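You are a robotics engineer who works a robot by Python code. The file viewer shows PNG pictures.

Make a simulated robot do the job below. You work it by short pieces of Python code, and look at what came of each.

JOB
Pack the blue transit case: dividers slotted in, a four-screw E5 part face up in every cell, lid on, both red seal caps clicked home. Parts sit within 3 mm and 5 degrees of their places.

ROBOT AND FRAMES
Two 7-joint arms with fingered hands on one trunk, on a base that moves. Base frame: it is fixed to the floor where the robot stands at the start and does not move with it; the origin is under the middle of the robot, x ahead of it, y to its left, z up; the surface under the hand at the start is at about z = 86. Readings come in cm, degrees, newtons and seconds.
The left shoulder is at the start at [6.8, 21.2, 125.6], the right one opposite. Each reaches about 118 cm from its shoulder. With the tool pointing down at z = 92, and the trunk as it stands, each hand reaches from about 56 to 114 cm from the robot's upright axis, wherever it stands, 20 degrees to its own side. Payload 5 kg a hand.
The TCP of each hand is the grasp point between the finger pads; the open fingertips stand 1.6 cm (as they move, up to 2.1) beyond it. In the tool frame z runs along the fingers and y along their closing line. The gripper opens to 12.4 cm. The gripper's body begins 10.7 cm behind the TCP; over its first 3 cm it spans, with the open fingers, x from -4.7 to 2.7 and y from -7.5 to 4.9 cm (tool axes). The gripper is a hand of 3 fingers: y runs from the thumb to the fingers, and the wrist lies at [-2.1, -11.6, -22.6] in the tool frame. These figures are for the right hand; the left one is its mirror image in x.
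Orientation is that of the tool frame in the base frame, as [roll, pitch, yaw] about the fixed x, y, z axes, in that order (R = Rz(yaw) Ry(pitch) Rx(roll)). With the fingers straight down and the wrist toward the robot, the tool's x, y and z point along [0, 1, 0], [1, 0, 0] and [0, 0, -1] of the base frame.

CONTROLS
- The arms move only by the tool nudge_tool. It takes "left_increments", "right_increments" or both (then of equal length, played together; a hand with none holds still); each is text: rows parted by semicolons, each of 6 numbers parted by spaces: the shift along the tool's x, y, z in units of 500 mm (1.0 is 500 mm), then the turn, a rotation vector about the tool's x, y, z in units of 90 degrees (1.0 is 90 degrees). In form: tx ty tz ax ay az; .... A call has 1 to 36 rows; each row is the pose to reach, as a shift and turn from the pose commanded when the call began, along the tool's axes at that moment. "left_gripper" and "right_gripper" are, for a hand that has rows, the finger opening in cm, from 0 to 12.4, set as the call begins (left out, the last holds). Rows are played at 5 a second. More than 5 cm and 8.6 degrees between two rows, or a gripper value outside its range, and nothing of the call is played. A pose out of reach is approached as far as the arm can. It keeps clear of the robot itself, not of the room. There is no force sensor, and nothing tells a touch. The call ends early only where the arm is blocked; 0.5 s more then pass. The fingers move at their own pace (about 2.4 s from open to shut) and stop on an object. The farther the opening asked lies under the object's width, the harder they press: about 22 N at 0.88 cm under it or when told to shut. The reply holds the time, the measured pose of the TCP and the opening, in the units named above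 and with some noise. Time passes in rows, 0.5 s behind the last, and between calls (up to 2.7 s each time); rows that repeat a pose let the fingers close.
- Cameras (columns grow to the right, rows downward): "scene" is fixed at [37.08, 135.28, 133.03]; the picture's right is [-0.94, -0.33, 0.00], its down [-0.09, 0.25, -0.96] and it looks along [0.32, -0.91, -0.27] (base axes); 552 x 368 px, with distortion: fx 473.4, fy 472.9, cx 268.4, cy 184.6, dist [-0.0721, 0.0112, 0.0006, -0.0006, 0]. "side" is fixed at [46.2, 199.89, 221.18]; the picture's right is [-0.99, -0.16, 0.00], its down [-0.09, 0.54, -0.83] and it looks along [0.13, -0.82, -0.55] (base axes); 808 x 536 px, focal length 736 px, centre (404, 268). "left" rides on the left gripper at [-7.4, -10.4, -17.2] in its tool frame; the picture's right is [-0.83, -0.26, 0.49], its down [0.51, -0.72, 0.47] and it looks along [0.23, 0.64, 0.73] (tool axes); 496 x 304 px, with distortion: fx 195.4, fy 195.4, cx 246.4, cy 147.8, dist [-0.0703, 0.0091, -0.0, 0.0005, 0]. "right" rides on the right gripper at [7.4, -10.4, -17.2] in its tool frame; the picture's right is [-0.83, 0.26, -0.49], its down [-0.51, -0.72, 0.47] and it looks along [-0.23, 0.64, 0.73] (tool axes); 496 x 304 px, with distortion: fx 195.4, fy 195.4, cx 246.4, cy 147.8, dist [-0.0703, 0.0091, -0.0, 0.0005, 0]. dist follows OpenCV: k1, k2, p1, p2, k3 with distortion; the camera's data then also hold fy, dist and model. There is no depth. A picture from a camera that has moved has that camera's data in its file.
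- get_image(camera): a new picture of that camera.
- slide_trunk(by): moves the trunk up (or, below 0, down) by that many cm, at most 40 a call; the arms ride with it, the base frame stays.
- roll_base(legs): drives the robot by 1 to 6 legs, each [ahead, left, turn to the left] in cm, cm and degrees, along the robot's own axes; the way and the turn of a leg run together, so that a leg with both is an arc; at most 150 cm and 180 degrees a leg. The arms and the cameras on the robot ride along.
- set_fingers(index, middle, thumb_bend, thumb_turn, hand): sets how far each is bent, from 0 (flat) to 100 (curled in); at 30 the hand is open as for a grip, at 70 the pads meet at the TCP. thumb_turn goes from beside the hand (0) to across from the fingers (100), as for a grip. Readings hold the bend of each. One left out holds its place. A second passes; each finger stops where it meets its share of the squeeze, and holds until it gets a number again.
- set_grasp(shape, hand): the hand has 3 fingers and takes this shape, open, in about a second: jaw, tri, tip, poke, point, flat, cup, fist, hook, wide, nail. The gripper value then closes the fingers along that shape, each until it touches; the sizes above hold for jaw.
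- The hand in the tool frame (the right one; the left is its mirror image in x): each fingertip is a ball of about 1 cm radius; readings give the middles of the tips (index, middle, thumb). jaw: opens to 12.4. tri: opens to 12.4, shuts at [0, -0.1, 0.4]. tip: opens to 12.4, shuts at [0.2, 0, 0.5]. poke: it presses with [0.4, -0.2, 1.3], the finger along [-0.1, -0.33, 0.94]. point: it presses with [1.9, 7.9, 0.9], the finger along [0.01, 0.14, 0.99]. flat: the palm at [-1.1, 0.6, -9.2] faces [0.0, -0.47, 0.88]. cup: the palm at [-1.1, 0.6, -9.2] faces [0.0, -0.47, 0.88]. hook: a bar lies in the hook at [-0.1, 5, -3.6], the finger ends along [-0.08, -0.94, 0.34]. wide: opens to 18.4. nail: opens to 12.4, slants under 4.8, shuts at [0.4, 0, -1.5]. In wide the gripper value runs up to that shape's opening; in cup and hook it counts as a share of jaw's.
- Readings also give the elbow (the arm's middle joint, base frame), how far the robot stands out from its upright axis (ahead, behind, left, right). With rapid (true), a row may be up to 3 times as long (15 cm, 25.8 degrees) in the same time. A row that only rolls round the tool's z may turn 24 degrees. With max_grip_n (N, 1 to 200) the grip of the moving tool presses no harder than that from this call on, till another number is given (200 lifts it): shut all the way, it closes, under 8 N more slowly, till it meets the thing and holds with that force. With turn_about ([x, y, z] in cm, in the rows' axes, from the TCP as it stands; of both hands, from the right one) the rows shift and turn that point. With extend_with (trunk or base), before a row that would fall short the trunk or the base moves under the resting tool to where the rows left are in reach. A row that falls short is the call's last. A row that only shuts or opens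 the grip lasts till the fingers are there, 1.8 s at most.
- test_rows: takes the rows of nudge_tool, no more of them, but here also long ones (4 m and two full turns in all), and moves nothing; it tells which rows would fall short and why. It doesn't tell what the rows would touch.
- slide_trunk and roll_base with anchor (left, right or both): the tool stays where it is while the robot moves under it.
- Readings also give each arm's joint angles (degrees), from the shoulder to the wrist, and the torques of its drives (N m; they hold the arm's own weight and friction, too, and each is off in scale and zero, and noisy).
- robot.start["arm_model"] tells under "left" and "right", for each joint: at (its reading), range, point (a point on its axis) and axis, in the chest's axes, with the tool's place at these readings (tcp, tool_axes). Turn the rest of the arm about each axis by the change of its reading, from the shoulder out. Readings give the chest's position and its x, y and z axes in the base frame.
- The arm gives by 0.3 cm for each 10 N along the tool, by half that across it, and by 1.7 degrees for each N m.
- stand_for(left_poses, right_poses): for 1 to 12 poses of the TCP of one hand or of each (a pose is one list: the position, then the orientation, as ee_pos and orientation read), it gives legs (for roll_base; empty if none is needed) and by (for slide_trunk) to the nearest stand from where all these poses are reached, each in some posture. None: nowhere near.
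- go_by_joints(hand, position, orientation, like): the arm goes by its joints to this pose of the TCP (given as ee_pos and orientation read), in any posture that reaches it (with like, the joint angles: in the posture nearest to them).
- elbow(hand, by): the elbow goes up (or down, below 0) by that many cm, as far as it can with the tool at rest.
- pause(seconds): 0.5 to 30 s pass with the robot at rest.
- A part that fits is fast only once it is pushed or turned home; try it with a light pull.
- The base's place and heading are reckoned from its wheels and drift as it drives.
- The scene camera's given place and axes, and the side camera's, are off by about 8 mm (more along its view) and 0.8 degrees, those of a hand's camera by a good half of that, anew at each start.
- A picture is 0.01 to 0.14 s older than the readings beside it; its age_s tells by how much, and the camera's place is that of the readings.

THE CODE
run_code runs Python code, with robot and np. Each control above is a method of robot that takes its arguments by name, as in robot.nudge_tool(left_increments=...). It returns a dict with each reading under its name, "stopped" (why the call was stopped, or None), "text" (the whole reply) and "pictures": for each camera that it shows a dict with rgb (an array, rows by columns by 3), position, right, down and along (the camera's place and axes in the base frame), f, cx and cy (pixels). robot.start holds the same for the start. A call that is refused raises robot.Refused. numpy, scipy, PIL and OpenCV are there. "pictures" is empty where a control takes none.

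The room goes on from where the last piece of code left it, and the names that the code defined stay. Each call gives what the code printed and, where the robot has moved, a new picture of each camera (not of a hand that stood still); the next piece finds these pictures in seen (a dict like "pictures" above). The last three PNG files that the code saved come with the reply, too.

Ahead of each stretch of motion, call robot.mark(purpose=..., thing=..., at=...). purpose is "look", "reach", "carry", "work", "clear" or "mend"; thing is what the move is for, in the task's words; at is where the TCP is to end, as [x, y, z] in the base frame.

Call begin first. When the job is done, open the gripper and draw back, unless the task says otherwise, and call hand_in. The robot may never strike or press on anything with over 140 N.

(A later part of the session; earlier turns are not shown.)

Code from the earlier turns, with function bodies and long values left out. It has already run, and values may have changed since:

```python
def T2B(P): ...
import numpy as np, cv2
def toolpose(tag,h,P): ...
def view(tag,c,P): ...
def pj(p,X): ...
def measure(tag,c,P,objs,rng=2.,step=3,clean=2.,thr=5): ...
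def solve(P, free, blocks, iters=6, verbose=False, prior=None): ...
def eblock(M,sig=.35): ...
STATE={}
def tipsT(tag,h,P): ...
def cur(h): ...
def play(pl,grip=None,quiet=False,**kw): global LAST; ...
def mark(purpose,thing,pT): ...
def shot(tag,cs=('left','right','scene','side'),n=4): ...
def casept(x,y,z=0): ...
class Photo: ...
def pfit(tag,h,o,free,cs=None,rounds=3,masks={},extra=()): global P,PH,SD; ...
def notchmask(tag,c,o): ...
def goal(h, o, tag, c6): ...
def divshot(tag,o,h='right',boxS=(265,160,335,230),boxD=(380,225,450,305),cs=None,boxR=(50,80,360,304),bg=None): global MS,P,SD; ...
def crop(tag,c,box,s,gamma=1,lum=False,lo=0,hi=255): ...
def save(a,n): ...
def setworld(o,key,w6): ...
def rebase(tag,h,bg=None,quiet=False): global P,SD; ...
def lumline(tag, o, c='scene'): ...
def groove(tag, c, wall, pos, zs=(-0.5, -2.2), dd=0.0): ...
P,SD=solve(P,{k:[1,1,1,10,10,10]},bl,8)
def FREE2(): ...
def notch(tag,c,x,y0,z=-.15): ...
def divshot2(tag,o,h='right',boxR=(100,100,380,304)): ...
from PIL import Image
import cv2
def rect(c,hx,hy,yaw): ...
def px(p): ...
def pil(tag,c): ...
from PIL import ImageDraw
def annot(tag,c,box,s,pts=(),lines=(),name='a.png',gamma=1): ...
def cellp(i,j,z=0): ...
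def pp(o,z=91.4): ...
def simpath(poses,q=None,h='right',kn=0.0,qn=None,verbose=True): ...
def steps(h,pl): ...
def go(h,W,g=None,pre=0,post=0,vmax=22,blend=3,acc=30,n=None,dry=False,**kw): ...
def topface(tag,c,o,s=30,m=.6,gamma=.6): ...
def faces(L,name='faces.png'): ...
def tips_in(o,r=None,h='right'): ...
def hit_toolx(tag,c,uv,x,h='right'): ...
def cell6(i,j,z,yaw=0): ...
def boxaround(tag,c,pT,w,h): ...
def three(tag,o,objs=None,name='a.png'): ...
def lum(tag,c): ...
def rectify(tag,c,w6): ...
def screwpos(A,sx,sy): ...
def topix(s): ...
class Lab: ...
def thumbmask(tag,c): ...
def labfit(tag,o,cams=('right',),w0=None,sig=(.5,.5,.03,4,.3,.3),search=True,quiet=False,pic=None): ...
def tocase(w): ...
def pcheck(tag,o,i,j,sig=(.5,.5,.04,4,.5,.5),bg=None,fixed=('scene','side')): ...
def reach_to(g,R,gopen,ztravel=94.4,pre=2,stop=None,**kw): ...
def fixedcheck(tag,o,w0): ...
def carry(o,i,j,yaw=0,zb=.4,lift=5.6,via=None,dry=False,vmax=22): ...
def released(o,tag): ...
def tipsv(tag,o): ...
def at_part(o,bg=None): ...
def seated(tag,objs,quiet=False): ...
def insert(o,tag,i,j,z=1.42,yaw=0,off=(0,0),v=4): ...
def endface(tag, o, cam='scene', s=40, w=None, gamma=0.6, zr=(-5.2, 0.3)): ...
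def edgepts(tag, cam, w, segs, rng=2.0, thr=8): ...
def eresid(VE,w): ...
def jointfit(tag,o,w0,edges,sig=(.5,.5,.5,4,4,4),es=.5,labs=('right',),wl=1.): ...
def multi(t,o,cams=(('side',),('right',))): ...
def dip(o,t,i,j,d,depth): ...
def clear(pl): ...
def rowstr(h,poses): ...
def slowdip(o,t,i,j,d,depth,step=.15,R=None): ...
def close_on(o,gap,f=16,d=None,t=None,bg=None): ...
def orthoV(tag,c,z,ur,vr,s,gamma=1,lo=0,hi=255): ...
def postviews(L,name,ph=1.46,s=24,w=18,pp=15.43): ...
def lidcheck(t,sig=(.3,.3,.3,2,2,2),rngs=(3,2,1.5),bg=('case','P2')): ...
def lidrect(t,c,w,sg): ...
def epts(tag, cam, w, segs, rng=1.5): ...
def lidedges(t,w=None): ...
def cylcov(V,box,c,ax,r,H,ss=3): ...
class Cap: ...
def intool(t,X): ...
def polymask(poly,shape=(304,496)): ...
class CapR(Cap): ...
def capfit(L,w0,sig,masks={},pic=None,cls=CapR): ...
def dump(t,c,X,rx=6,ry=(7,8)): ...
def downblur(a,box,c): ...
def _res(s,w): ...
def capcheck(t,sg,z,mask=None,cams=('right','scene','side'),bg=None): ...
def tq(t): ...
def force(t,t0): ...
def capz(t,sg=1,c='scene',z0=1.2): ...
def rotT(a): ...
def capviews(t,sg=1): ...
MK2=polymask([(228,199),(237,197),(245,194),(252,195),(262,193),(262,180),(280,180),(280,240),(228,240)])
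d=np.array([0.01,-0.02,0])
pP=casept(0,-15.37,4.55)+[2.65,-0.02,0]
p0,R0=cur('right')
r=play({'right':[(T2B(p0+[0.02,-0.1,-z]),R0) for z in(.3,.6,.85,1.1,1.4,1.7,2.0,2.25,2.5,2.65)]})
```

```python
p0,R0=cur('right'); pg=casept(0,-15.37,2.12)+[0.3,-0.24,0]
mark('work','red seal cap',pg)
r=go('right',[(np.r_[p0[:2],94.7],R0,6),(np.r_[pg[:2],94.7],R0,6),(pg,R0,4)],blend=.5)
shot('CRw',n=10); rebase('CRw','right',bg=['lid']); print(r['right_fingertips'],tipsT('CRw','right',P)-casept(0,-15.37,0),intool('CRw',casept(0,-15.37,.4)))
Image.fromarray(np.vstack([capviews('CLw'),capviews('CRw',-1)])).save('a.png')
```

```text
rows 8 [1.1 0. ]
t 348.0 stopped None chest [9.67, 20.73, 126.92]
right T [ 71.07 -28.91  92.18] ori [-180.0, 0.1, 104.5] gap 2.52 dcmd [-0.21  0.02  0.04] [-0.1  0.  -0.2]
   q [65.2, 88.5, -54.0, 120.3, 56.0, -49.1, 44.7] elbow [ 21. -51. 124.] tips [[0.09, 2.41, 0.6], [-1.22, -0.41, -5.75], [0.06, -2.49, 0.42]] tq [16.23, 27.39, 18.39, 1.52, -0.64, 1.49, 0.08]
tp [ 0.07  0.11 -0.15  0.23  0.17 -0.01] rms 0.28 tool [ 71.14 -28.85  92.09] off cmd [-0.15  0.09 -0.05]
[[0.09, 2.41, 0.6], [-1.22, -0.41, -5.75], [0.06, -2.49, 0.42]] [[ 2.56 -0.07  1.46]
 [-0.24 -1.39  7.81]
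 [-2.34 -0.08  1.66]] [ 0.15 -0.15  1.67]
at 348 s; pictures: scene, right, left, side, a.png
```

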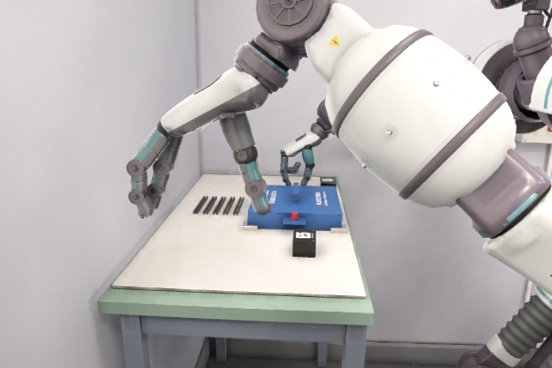

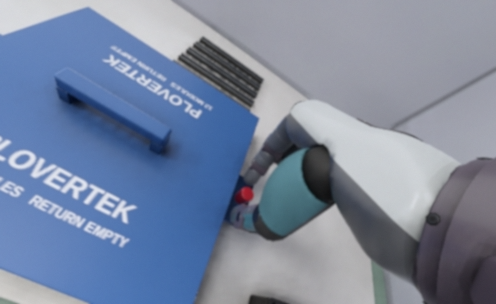

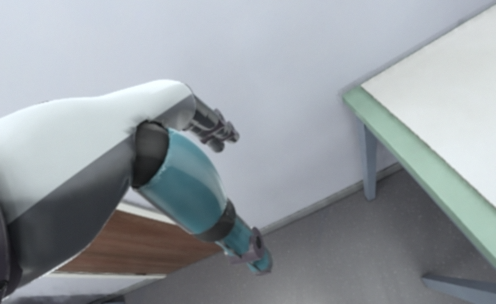

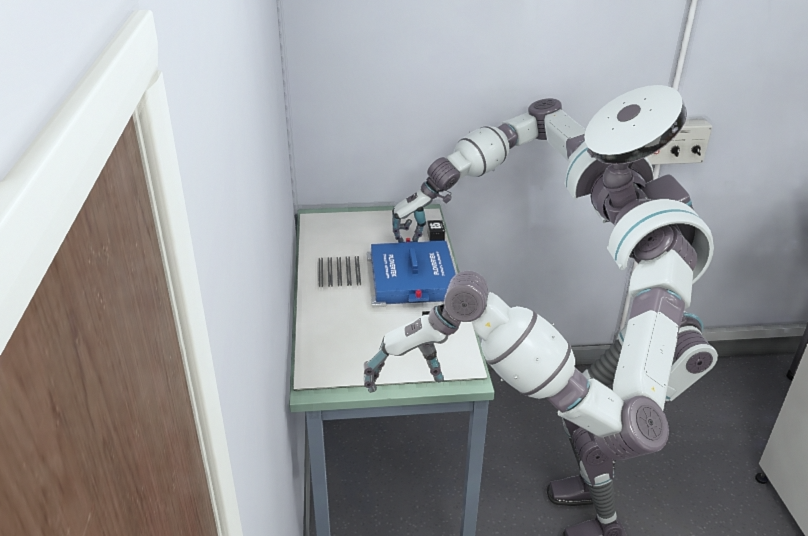

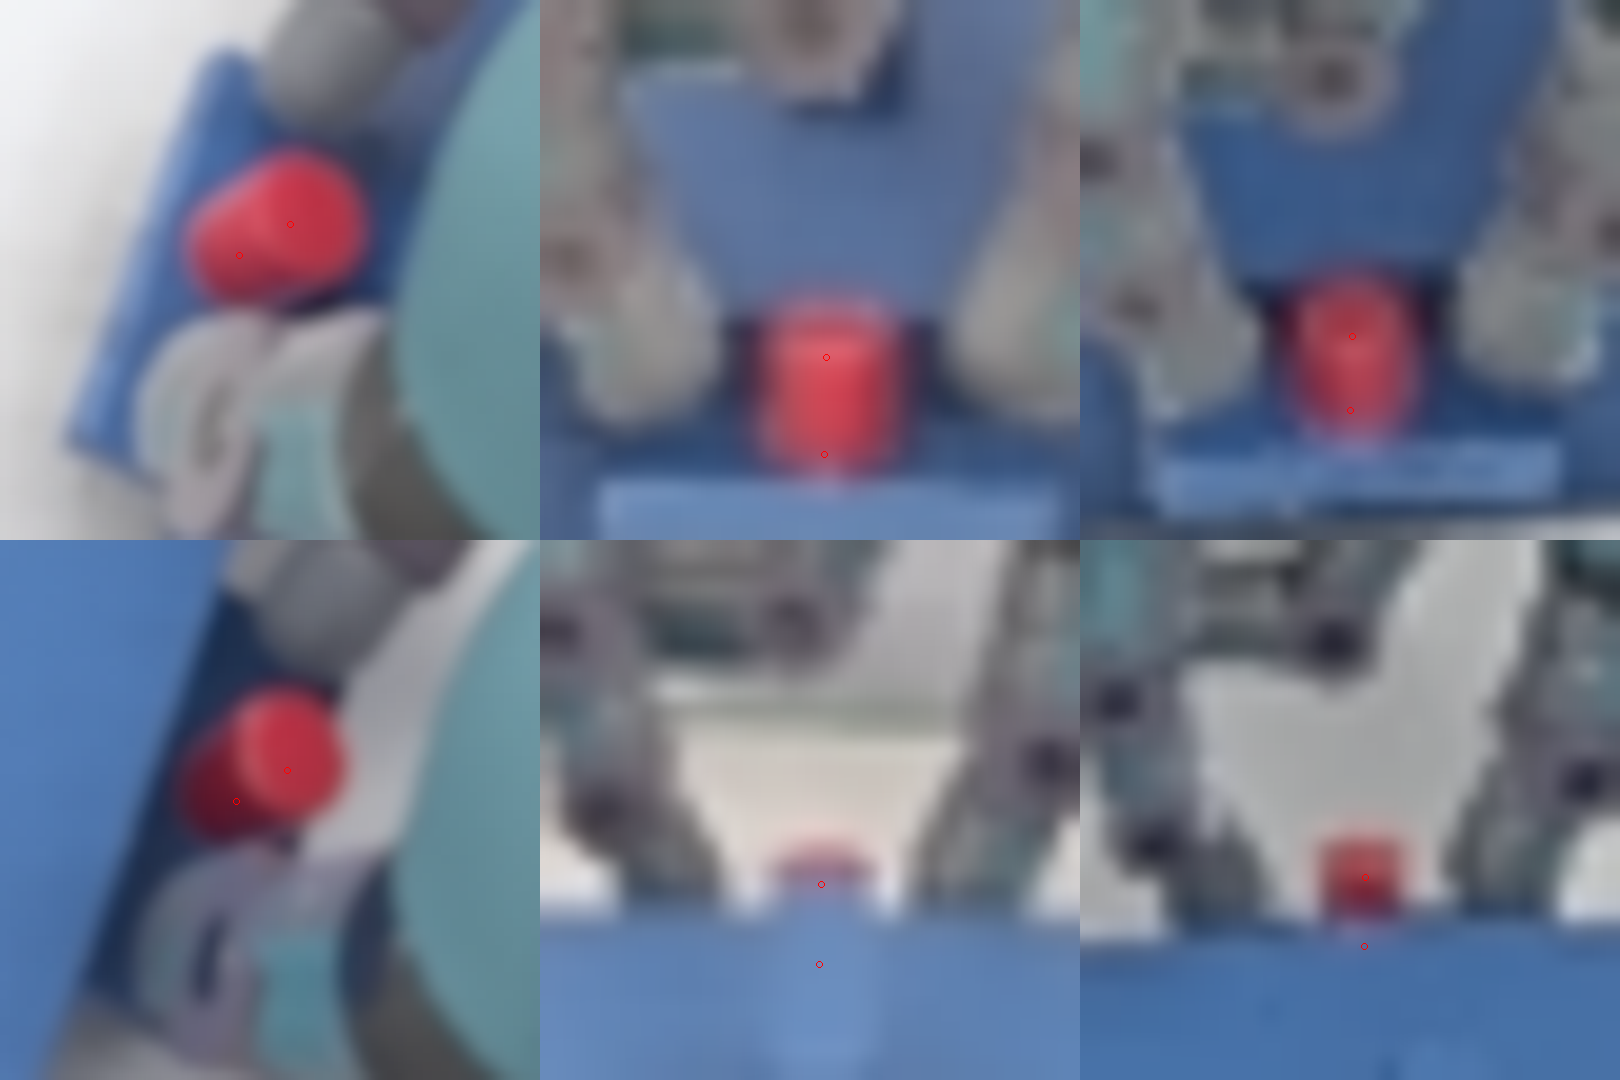

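```python
p0,R0=cur('right'); p1=p0+[0.0,0.06,0.0]
r=play({'right':[(T2B(p1),R0)]*9},{'right':0.0},max_grip_n=2.5)
shot('CRx',n=10); print(r['right_fingertips']); force('CRx','CRw')
mark('work','red seal cap',p1+[0,0,.4])
r=play({'right':[(T2B(p1+[0,0,z]),R0) for z in(.15,.3,.42)]})
shot('CRy',n=12); print(r['right_fingertips']); force('CRy','CRx'); force('CRy','CRd')
for t in('CRx','CRy'): print(toolpose(t,'right',P)[0])
Image.fromarray(np.vstack([capviews('CRx',-1),capviews('CRy',-1)])).save('a.png')
for t in('CRt','CRw','CRx','CRy'):
    V=view(t,'side',P); x,y=pj(V,casept(0,-15.37,2.2)).round().astype(int); I=V['f32'][y-5:y+5,x-1:x+2]; print(t,(I[...,0]-I[...,1]).mean(1).round(0),I[...,1].mean(1).round(0))
```

```text
t 350.6 stopped None chest [9.67, 20.73, 126.92]
right T [ 71.15 -28.71  92.27] ori [-180.0, 0.1, 104.5] gap 1.14 dcmd [-0.13  0.17  0.13] [-0.1  0.  -0.2]
   q [65.1, 88.4, -53.9, 120.4, 55.9, -49.1, 44.9] elbow [ 21. -51. 124.] tips [[0.41, 1.45, 0.53], [-1.22, -0.39, -6.21], [0.0, -1.8, 0.41]] tq [17.51, 27.23, 18.88, 1.3, -0.73, 1.56, -0.02]
[[0.41, 1.45, 0.53], [-1.22, -0.39, -6.21], [0.0, -1.8, 0.41]]
force by hand [ 0.2 -0.4  0.9] res [ 0.7 -0.5 -0.1 -0.   0.   0.  -0.1]
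t 351.7 stopped None chest [9.67, 20.72, 126.93]
right T [ 71.34 -28.94  92.64] ori [-180.0, 0.1, 104.5] gap 1.13 dcmd [ 0.06 -0.06  0.08] [-0.1  0.  -0.2]
   q [65.4, 88.5, -53.6, 120.4, 56.5, -49.5, 44.4] elbow [ 21. -51. 124.] tips [[0.34, 1.37, 0.52], [-1.2, -0.33, -6.32], [-0.02, -1.8, 0.44]] tq [19.0, 27.77, 20.47, 1.72, -0.94, 1.82, 0.06]
[[0.34, 1.37, 0.52], [-1.2, -0.33, -6.32], [-0.02, -1.8, 0.44]]
force by hand [-0.1  0.1  3.1] res [-0.2 -0.  -0.1  0.2 -0.1 -0.   0. ]
force by hand [1.6 0.2 3.8] res [ 0.2  0.6 -0.2 -0.1  0.1  0.   0. ]
[ 71.11 -28.76  92.25]
[ 71.26 -28.88  92.67]
CRt [-9. -8. -4.  8. 29. 52. 66. 62. 40.  6.] [ 94.  88.  74.  76. 135.  73.  54.  41.  45.  76.]
CRw [-2. -2. -1.  7. 30. 63. 78. 66. 35. -1.] [145. 146. 148. 147. 135.  75.  59.  36.  42.  81.]
CRx [-2. -2. -1.  6. 29. 63. 85. 79. 50.  9.] [146. 146. 148. 146. 132.  67.  49.  30.  40.  75.]
CRy [-2. -2. -1.  6. 28. 59. 76. 66. 36.  0.] [148. 148. 148. 147. 133.  68.  49.  32.  42.  75.]
at 352 s; pictures: scene, right, side, a.png
```

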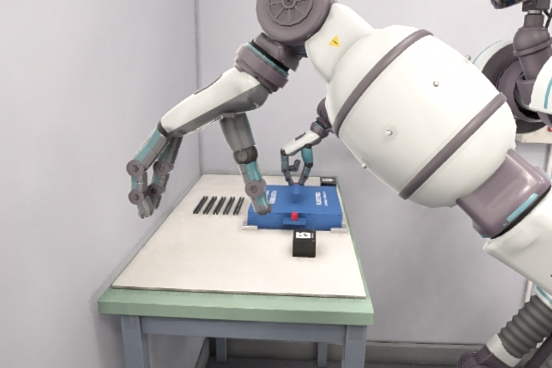

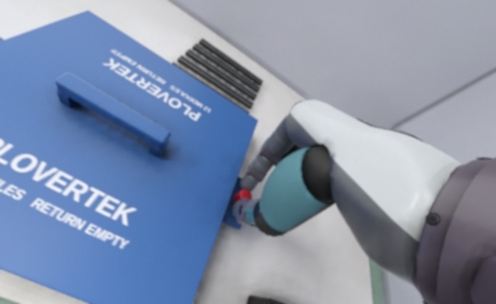

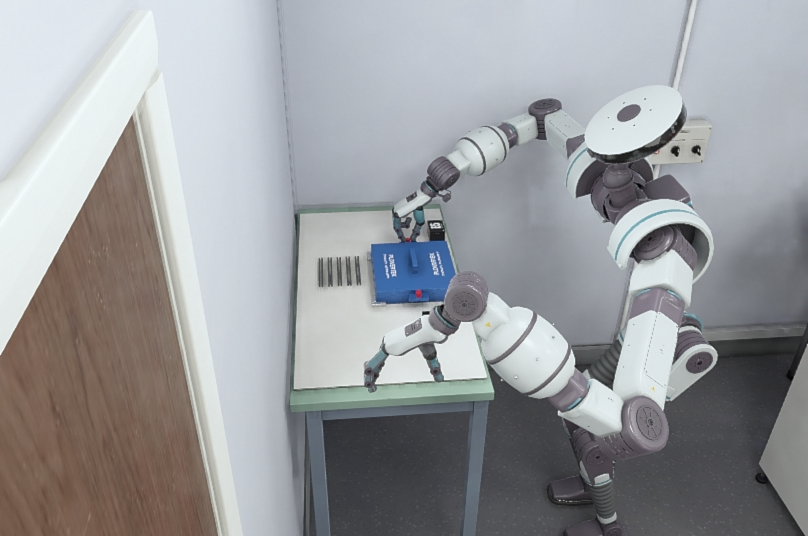

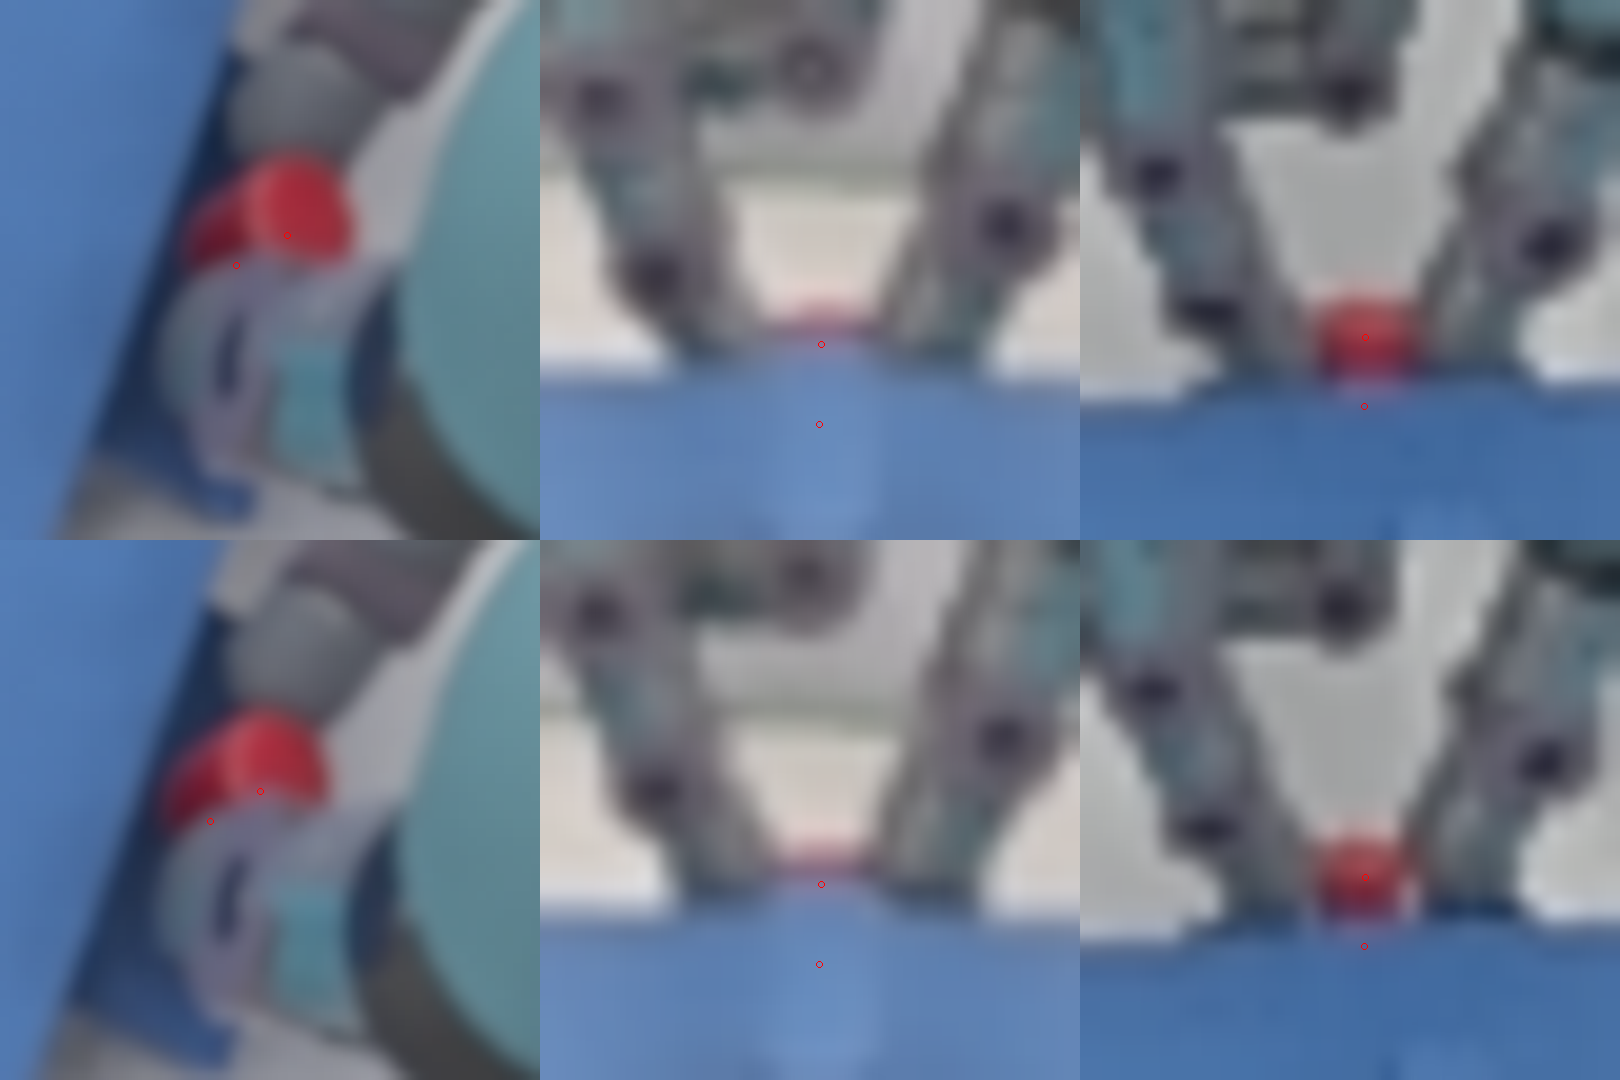

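```python
p0,R0=cur('right'); pE=np.array([72.0,-29.0,107.0])
mark('clear','blue transit case',pE)
W=[(p0+[0,0,3.0],R0,8),(pE,R0,18)]
clear(go('right',W,dry=True,pre=2))
r=go('right',W,g=12.4,pre=2,post=2,max_grip_n=200)
shot('End',n=12); rebase('End','right',bg=['lid'])
Pq=dict(P); Ms=[m for m in[measure('End',c,Pq,['case','lid','P2','P7'],rng=1.5,step=2) for c in('scene','side','right')] if m]
k=STATE['End']['lid']; Pq,S2=solve(Pq,{'case':[.2,.2,0,.5,0,0],k:[.2,.2,.2,.5,.5,.5],'P2':[.3,.3,0,2,0,0],'P7':[.3,.3,0,2,0,0]},[eblock(m) for m in Ms],4,prior={'case':P['case'],k:P[k],'P2':P['P2'],'P7':P['P7']})
for o in('case',k,'P2','P7'): print(o,Pq[o],'was',P[o])
for c in('scene','side'): capz('End',1,c,1.4)
annot('End','scene',(235,165,365,260),10,name='b.png',gamma=.8)
annot('End','side',(290,195,490,330),7,name='c.png',gamma=.8)
annot('End','right',(0,0,496,304),3,name='a.png',pts=[casept(0,s*15.37,2.3) for s in(1,-1)]);
```

```text
rows 10 [2.8 0. ]
[[ 71.28 -28.88  92.56]
 [ 71.28 -28.88  92.56]
 [ 71.28 -28.88  93.44]
 [ 71.31 -28.88  95.24]
 [ 71.41 -28.9   97.61]
 [ 71.57 -28.93 100.19]
 [ 71.75 -28.96 102.95]
 [ 71.87 -28.98 105.  ]
 [ 71.96 -28.99 106.35]
 [ 72.   -29.   107.  ]]
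max [  0.   62.5  80.5 -30.5  65.4 -36.  -51.3 125.8  71.2 -49.4  44.1]
min [  0.   61.8  79.8 -30.6  64.7 -36.1 -51.4 124.1  56.6 -63.7  36. ]
rows 12 [2.8 0. ]
t 356.6 stopped None chest [9.67, 20.73, 126.92]
right T [ 71.94 -28.94 107.  ] ori [-180.0, 0.1, 104.5] gap 12.14 dcmd [-0.06  0.06  0.  ] [-0.1  0.  -0.2]
   q [73.3, 89.0, -42.7, 120.8, 71.2, -63.9, 36.2] elbow [ 21. -51. 126.] tips [[-0.05, 6.92, 0.43], [-1.39, -0.37, -5.65], [0.04, -7.3, 0.19]] tq [17.04, 24.29, 18.88, -0.86, -0.61, 1.5, 0.03]
tp [ 0.01 -0.01 -0.03  0.05  0.03  0.02] rms 0.18 tool [ 71.98 -28.94 107.01] off cmd [-0.02  0.06  0.01]
case [ 70.97 -13.3   90.02  -0.16   0.     0.  ] was [ 71.04 -13.33  90.02  -0.2    0.     0.  ]
lidon2 [ 70.96 -13.32  91.8   -0.07   0.04   0.22] was [ 70.96 -13.32  91.8   -0.09   0.11   0.2 ]
P2 [68.39 14.23 90.87 -1.53  0.    0.  ] was [68.39 14.16 90.87 -1.42  0.    0.  ]
P7 [ 59.95 -38.68  90.87  -1.55   0.     0.  ] was [ 59.9  -38.83  90.87  -0.44   0.     0.  ]
End scene top 211.68 bottom 219.74 x 294.1
End side top 289.48 bottom 296.75 x 418.05
at 357 s; pictures: scene, right, side, b.png, c.png, a.png
```

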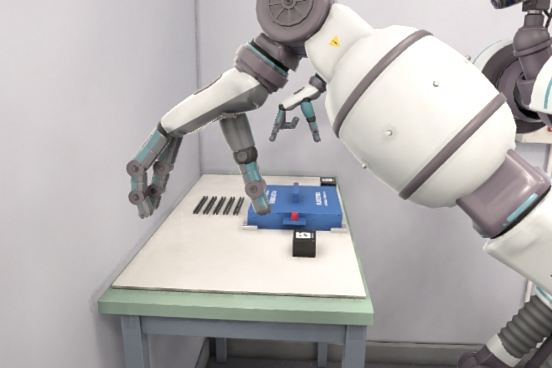

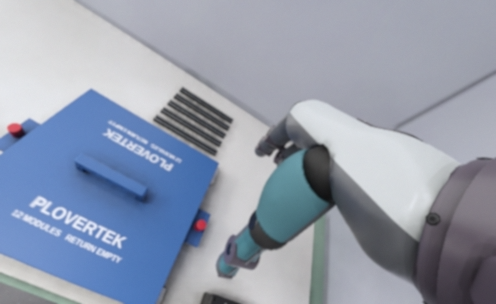

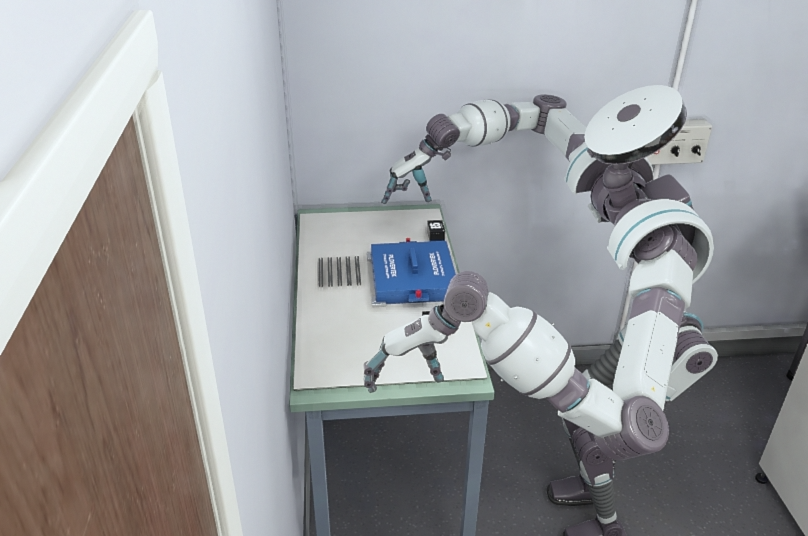

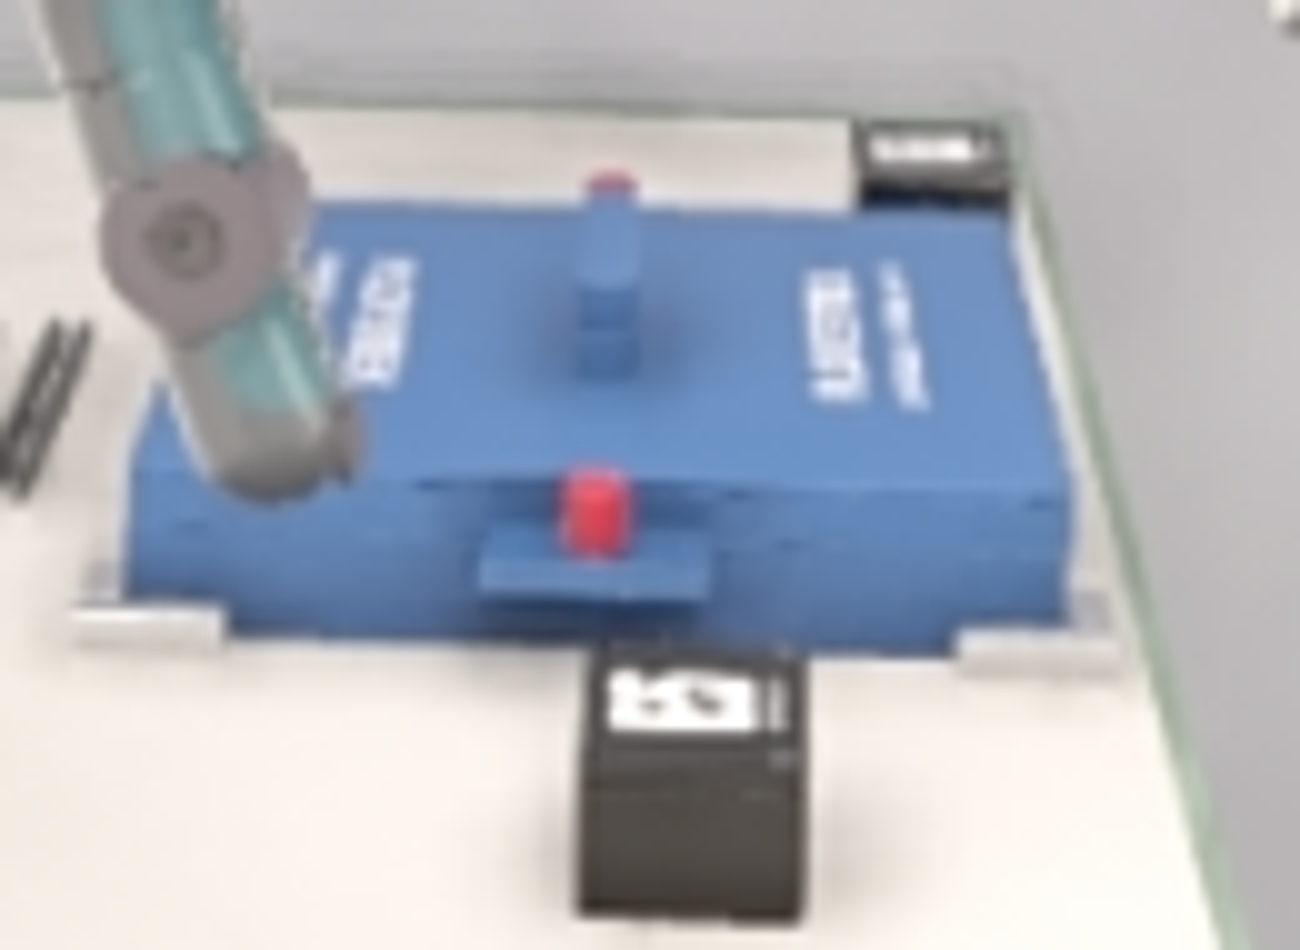

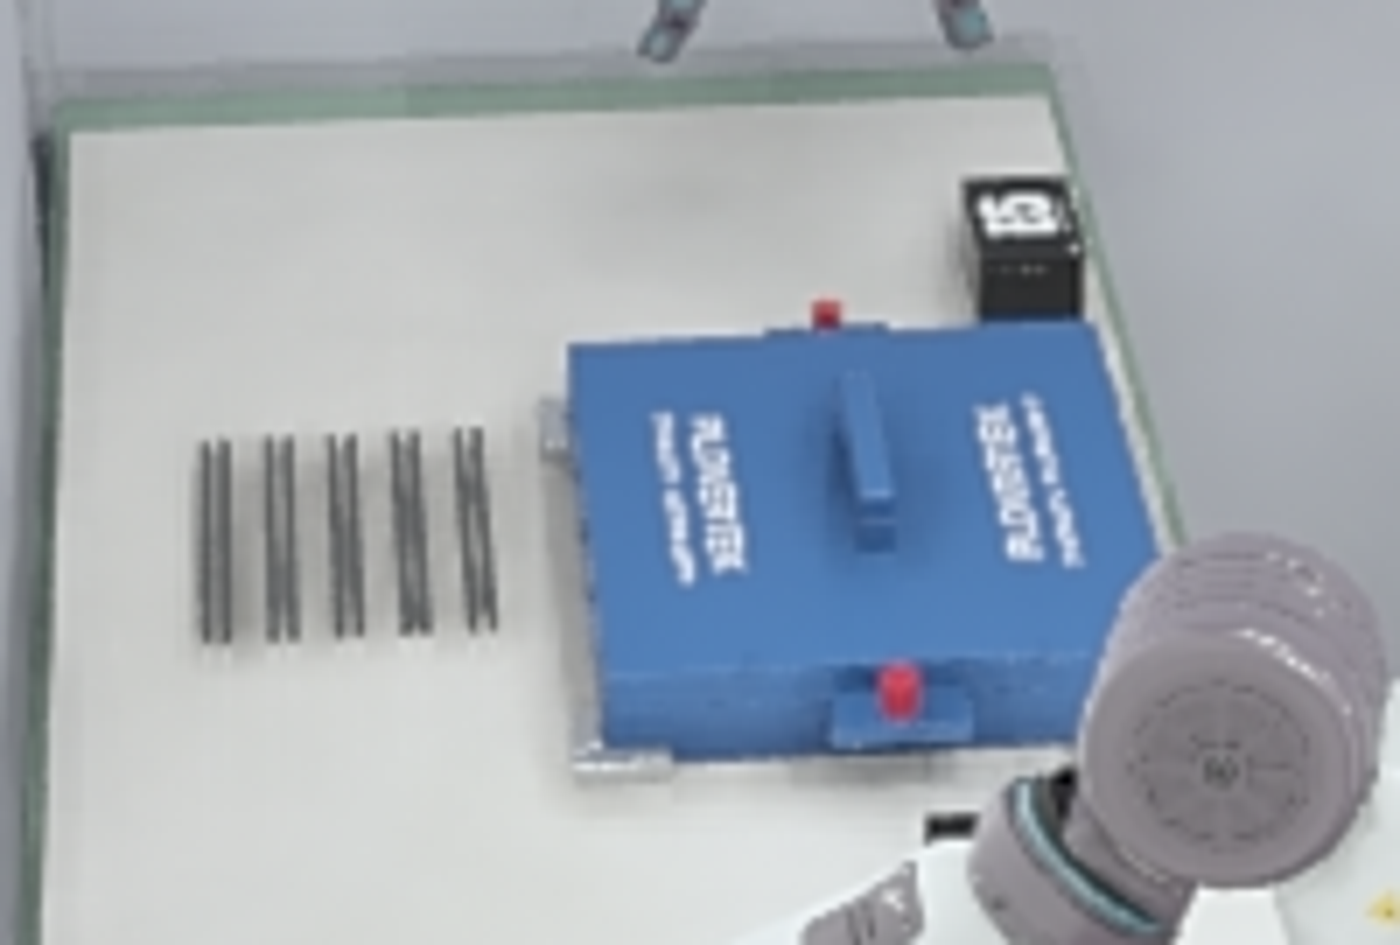

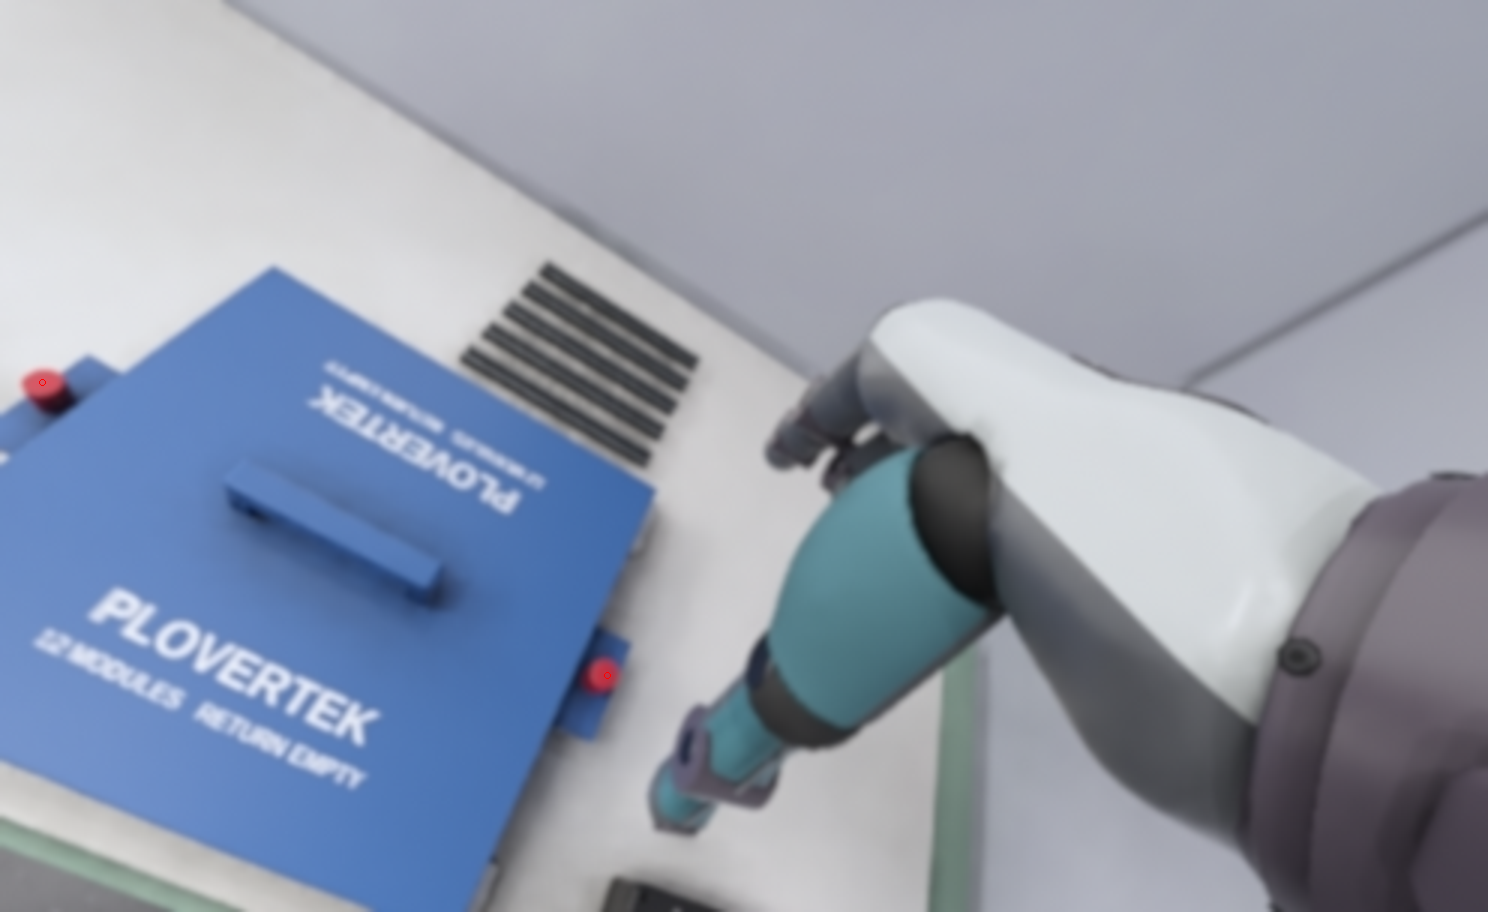

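```python
rows=[]
for c,sg,ts in(('scene',1,('CLt','CLv','CLw','CLy','CRg','End')),('side',1,('CLt','CLv','CLw','CLy','CRg','End')),('scene',-1,('CRt','CRu','CRw','CRx','CRy','End')),('side',-1,('CRt','CRu','CRw','CRx','CRy','End'))):
    ims=[]
    for t in ts:
        V=view(t,c,P); x,y=pj(V,casept(0,sg*15.37,1.4 if sg>0 else 2.0)).round().astype(int); I=V['f32'][y-7:y+7,x-6:x+7]; L=I@[.3,.59,.11]
        a=np.clip((L-40)*(3.2 if sg>0 else 1.4),0,255).astype(np.uint8); im=Image.fromarray(cv2.resize(np.dstack([a]*3),(247,266),interpolation=cv2.INTER_NEAREST)); ImageDraw.Draw(im).text((3,3),t+' '+c,fill=(255,255,0)); ims.append(np.array(im))
        if c=='scene': print(sg,t,L[:,5:8].mean(1).round(0),(I[...,0]-I[...,2])[:,5:8].mean(1).round(0))
    rows.append(np.hstack(ims))
Image.fromarray(np.vstack(rows)).save('a.png')
```

```text
1 CLt [ 97.  92.  82.  81.  86. 108. 105.  97.  97.  94.  86.  69. 107. 109.] [ -8. -14.   2.  45.  93. 123. 133. 132. 127. 112.  69.   3. -53. -77.]
1 CLv [114. 109. 102.  91.  72.  89.  98.  94.  89.  85.  81.  92. 114. 105.] [ -7.  -3.   3.  20.  56.  97. 122. 128. 124. 112.  79.  20. -41. -74.]
1 CLw [ 92.  90.  94. 104.  96. 114. 101.  94.  92.  90.  85.  89. 112. 110.] [-67. -57. -27.  27.  81. 116. 128. 128. 124. 112.  77.  17. -44. -75.]
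1 CLy [ 89.  87.  89.  97.  87. 105.  95.  90.  91.  89.  85.  90. 115. 111.] [-67. -56. -25.  26.  76. 107. 120. 123. 121. 111.  78.  16. -45. -77.]
1 CRg [122. 121. 127. 131. 118. 121. 106. 100.  98.  94.  88.  94. 114. 111.] [-100.  -86.  -40.   35.  101.  133.  139.  136.  130.  116.   79.   15.  -46.  -77.]
1 End [122. 122. 127. 134. 120. 121. 106.  99.  97.  94.  88.  95. 117. 112.] [-100.  -84.  -38.   37.  102.  132.  138.  135.  129.  116.   79.   14.  -47.  -78.]
-1 CRt [101.  94.  78.  72. 137. 184. 115. 104. 117. 116. 117. 118. 119. 120.] [-14. -12.  -7.  -1.  10.  25.  31.   8. -34. -66. -79. -84. -86. -87.]
-1 CRu [117. 114. 108. 101.  91.  68.  65.  92. 114. 113. 114. 116. 117. 118.] [ -8. -12. -15. -13.  -7.   3.   9.  -7. -41. -70. -83. -87. -88. -89.]
-1 CRw [152. 184. 185. 188. 195. 197. 153. 111. 116. 115. 116. 116. 117. 118.] [  8.  12.  15.  16.  19.  27.  31.  10. -32. -67. -82. -87. -89. -90.]
-1 CRx [152. 184. 185. 188. 193. 195. 146. 102. 110. 110. 111. 113. 114. 115.] [  8.  13.  15.  16.  18.  25.  26.   3. -38. -70. -83. -88. -90. -92.]
-1 CRy [151. 184. 184. 186. 191. 192. 140.  96. 109. 109. 110. 112. 114. 116.] [  8.  12.  15.  15.  17.  23.  23.   0. -40. -71. -84. -89. -91. -92.]
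-1 End [146. 181. 182. 186. 195. 198. 155. 115. 119. 119. 120. 121. 122. 123.] [  8.  12.  15.  16.  19.  27.  33.  12. -31. -67. -82. -86. -87. -88.]
at 357 s; pictures: a.png
```

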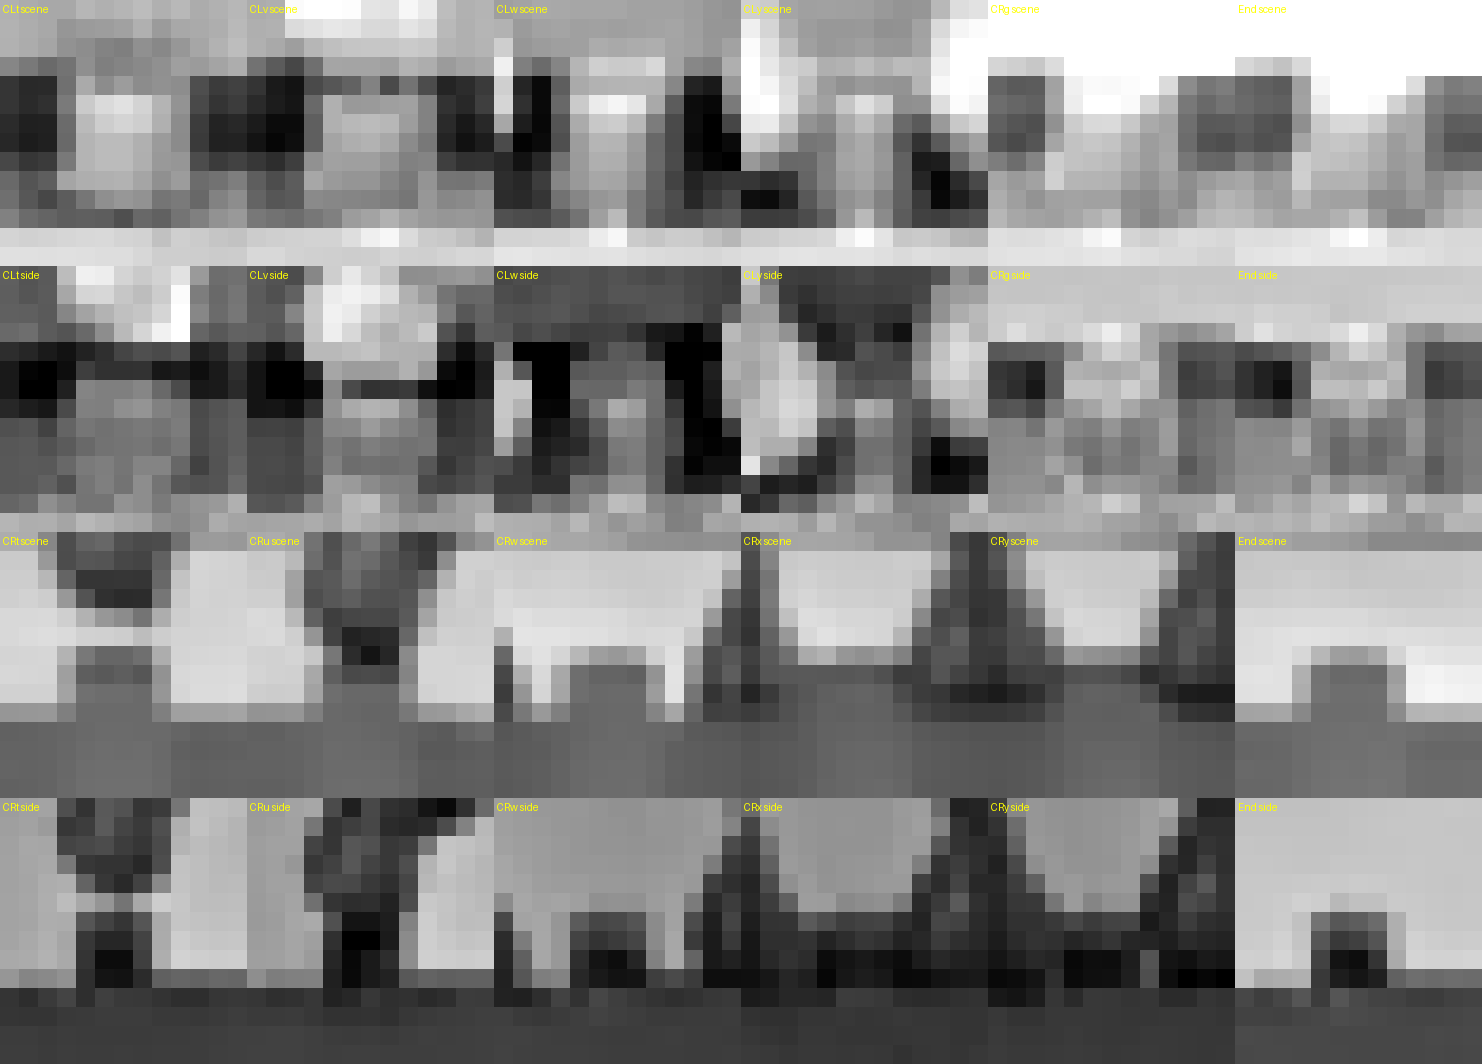

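Request:
hand_in()

```text
Handed in.
```

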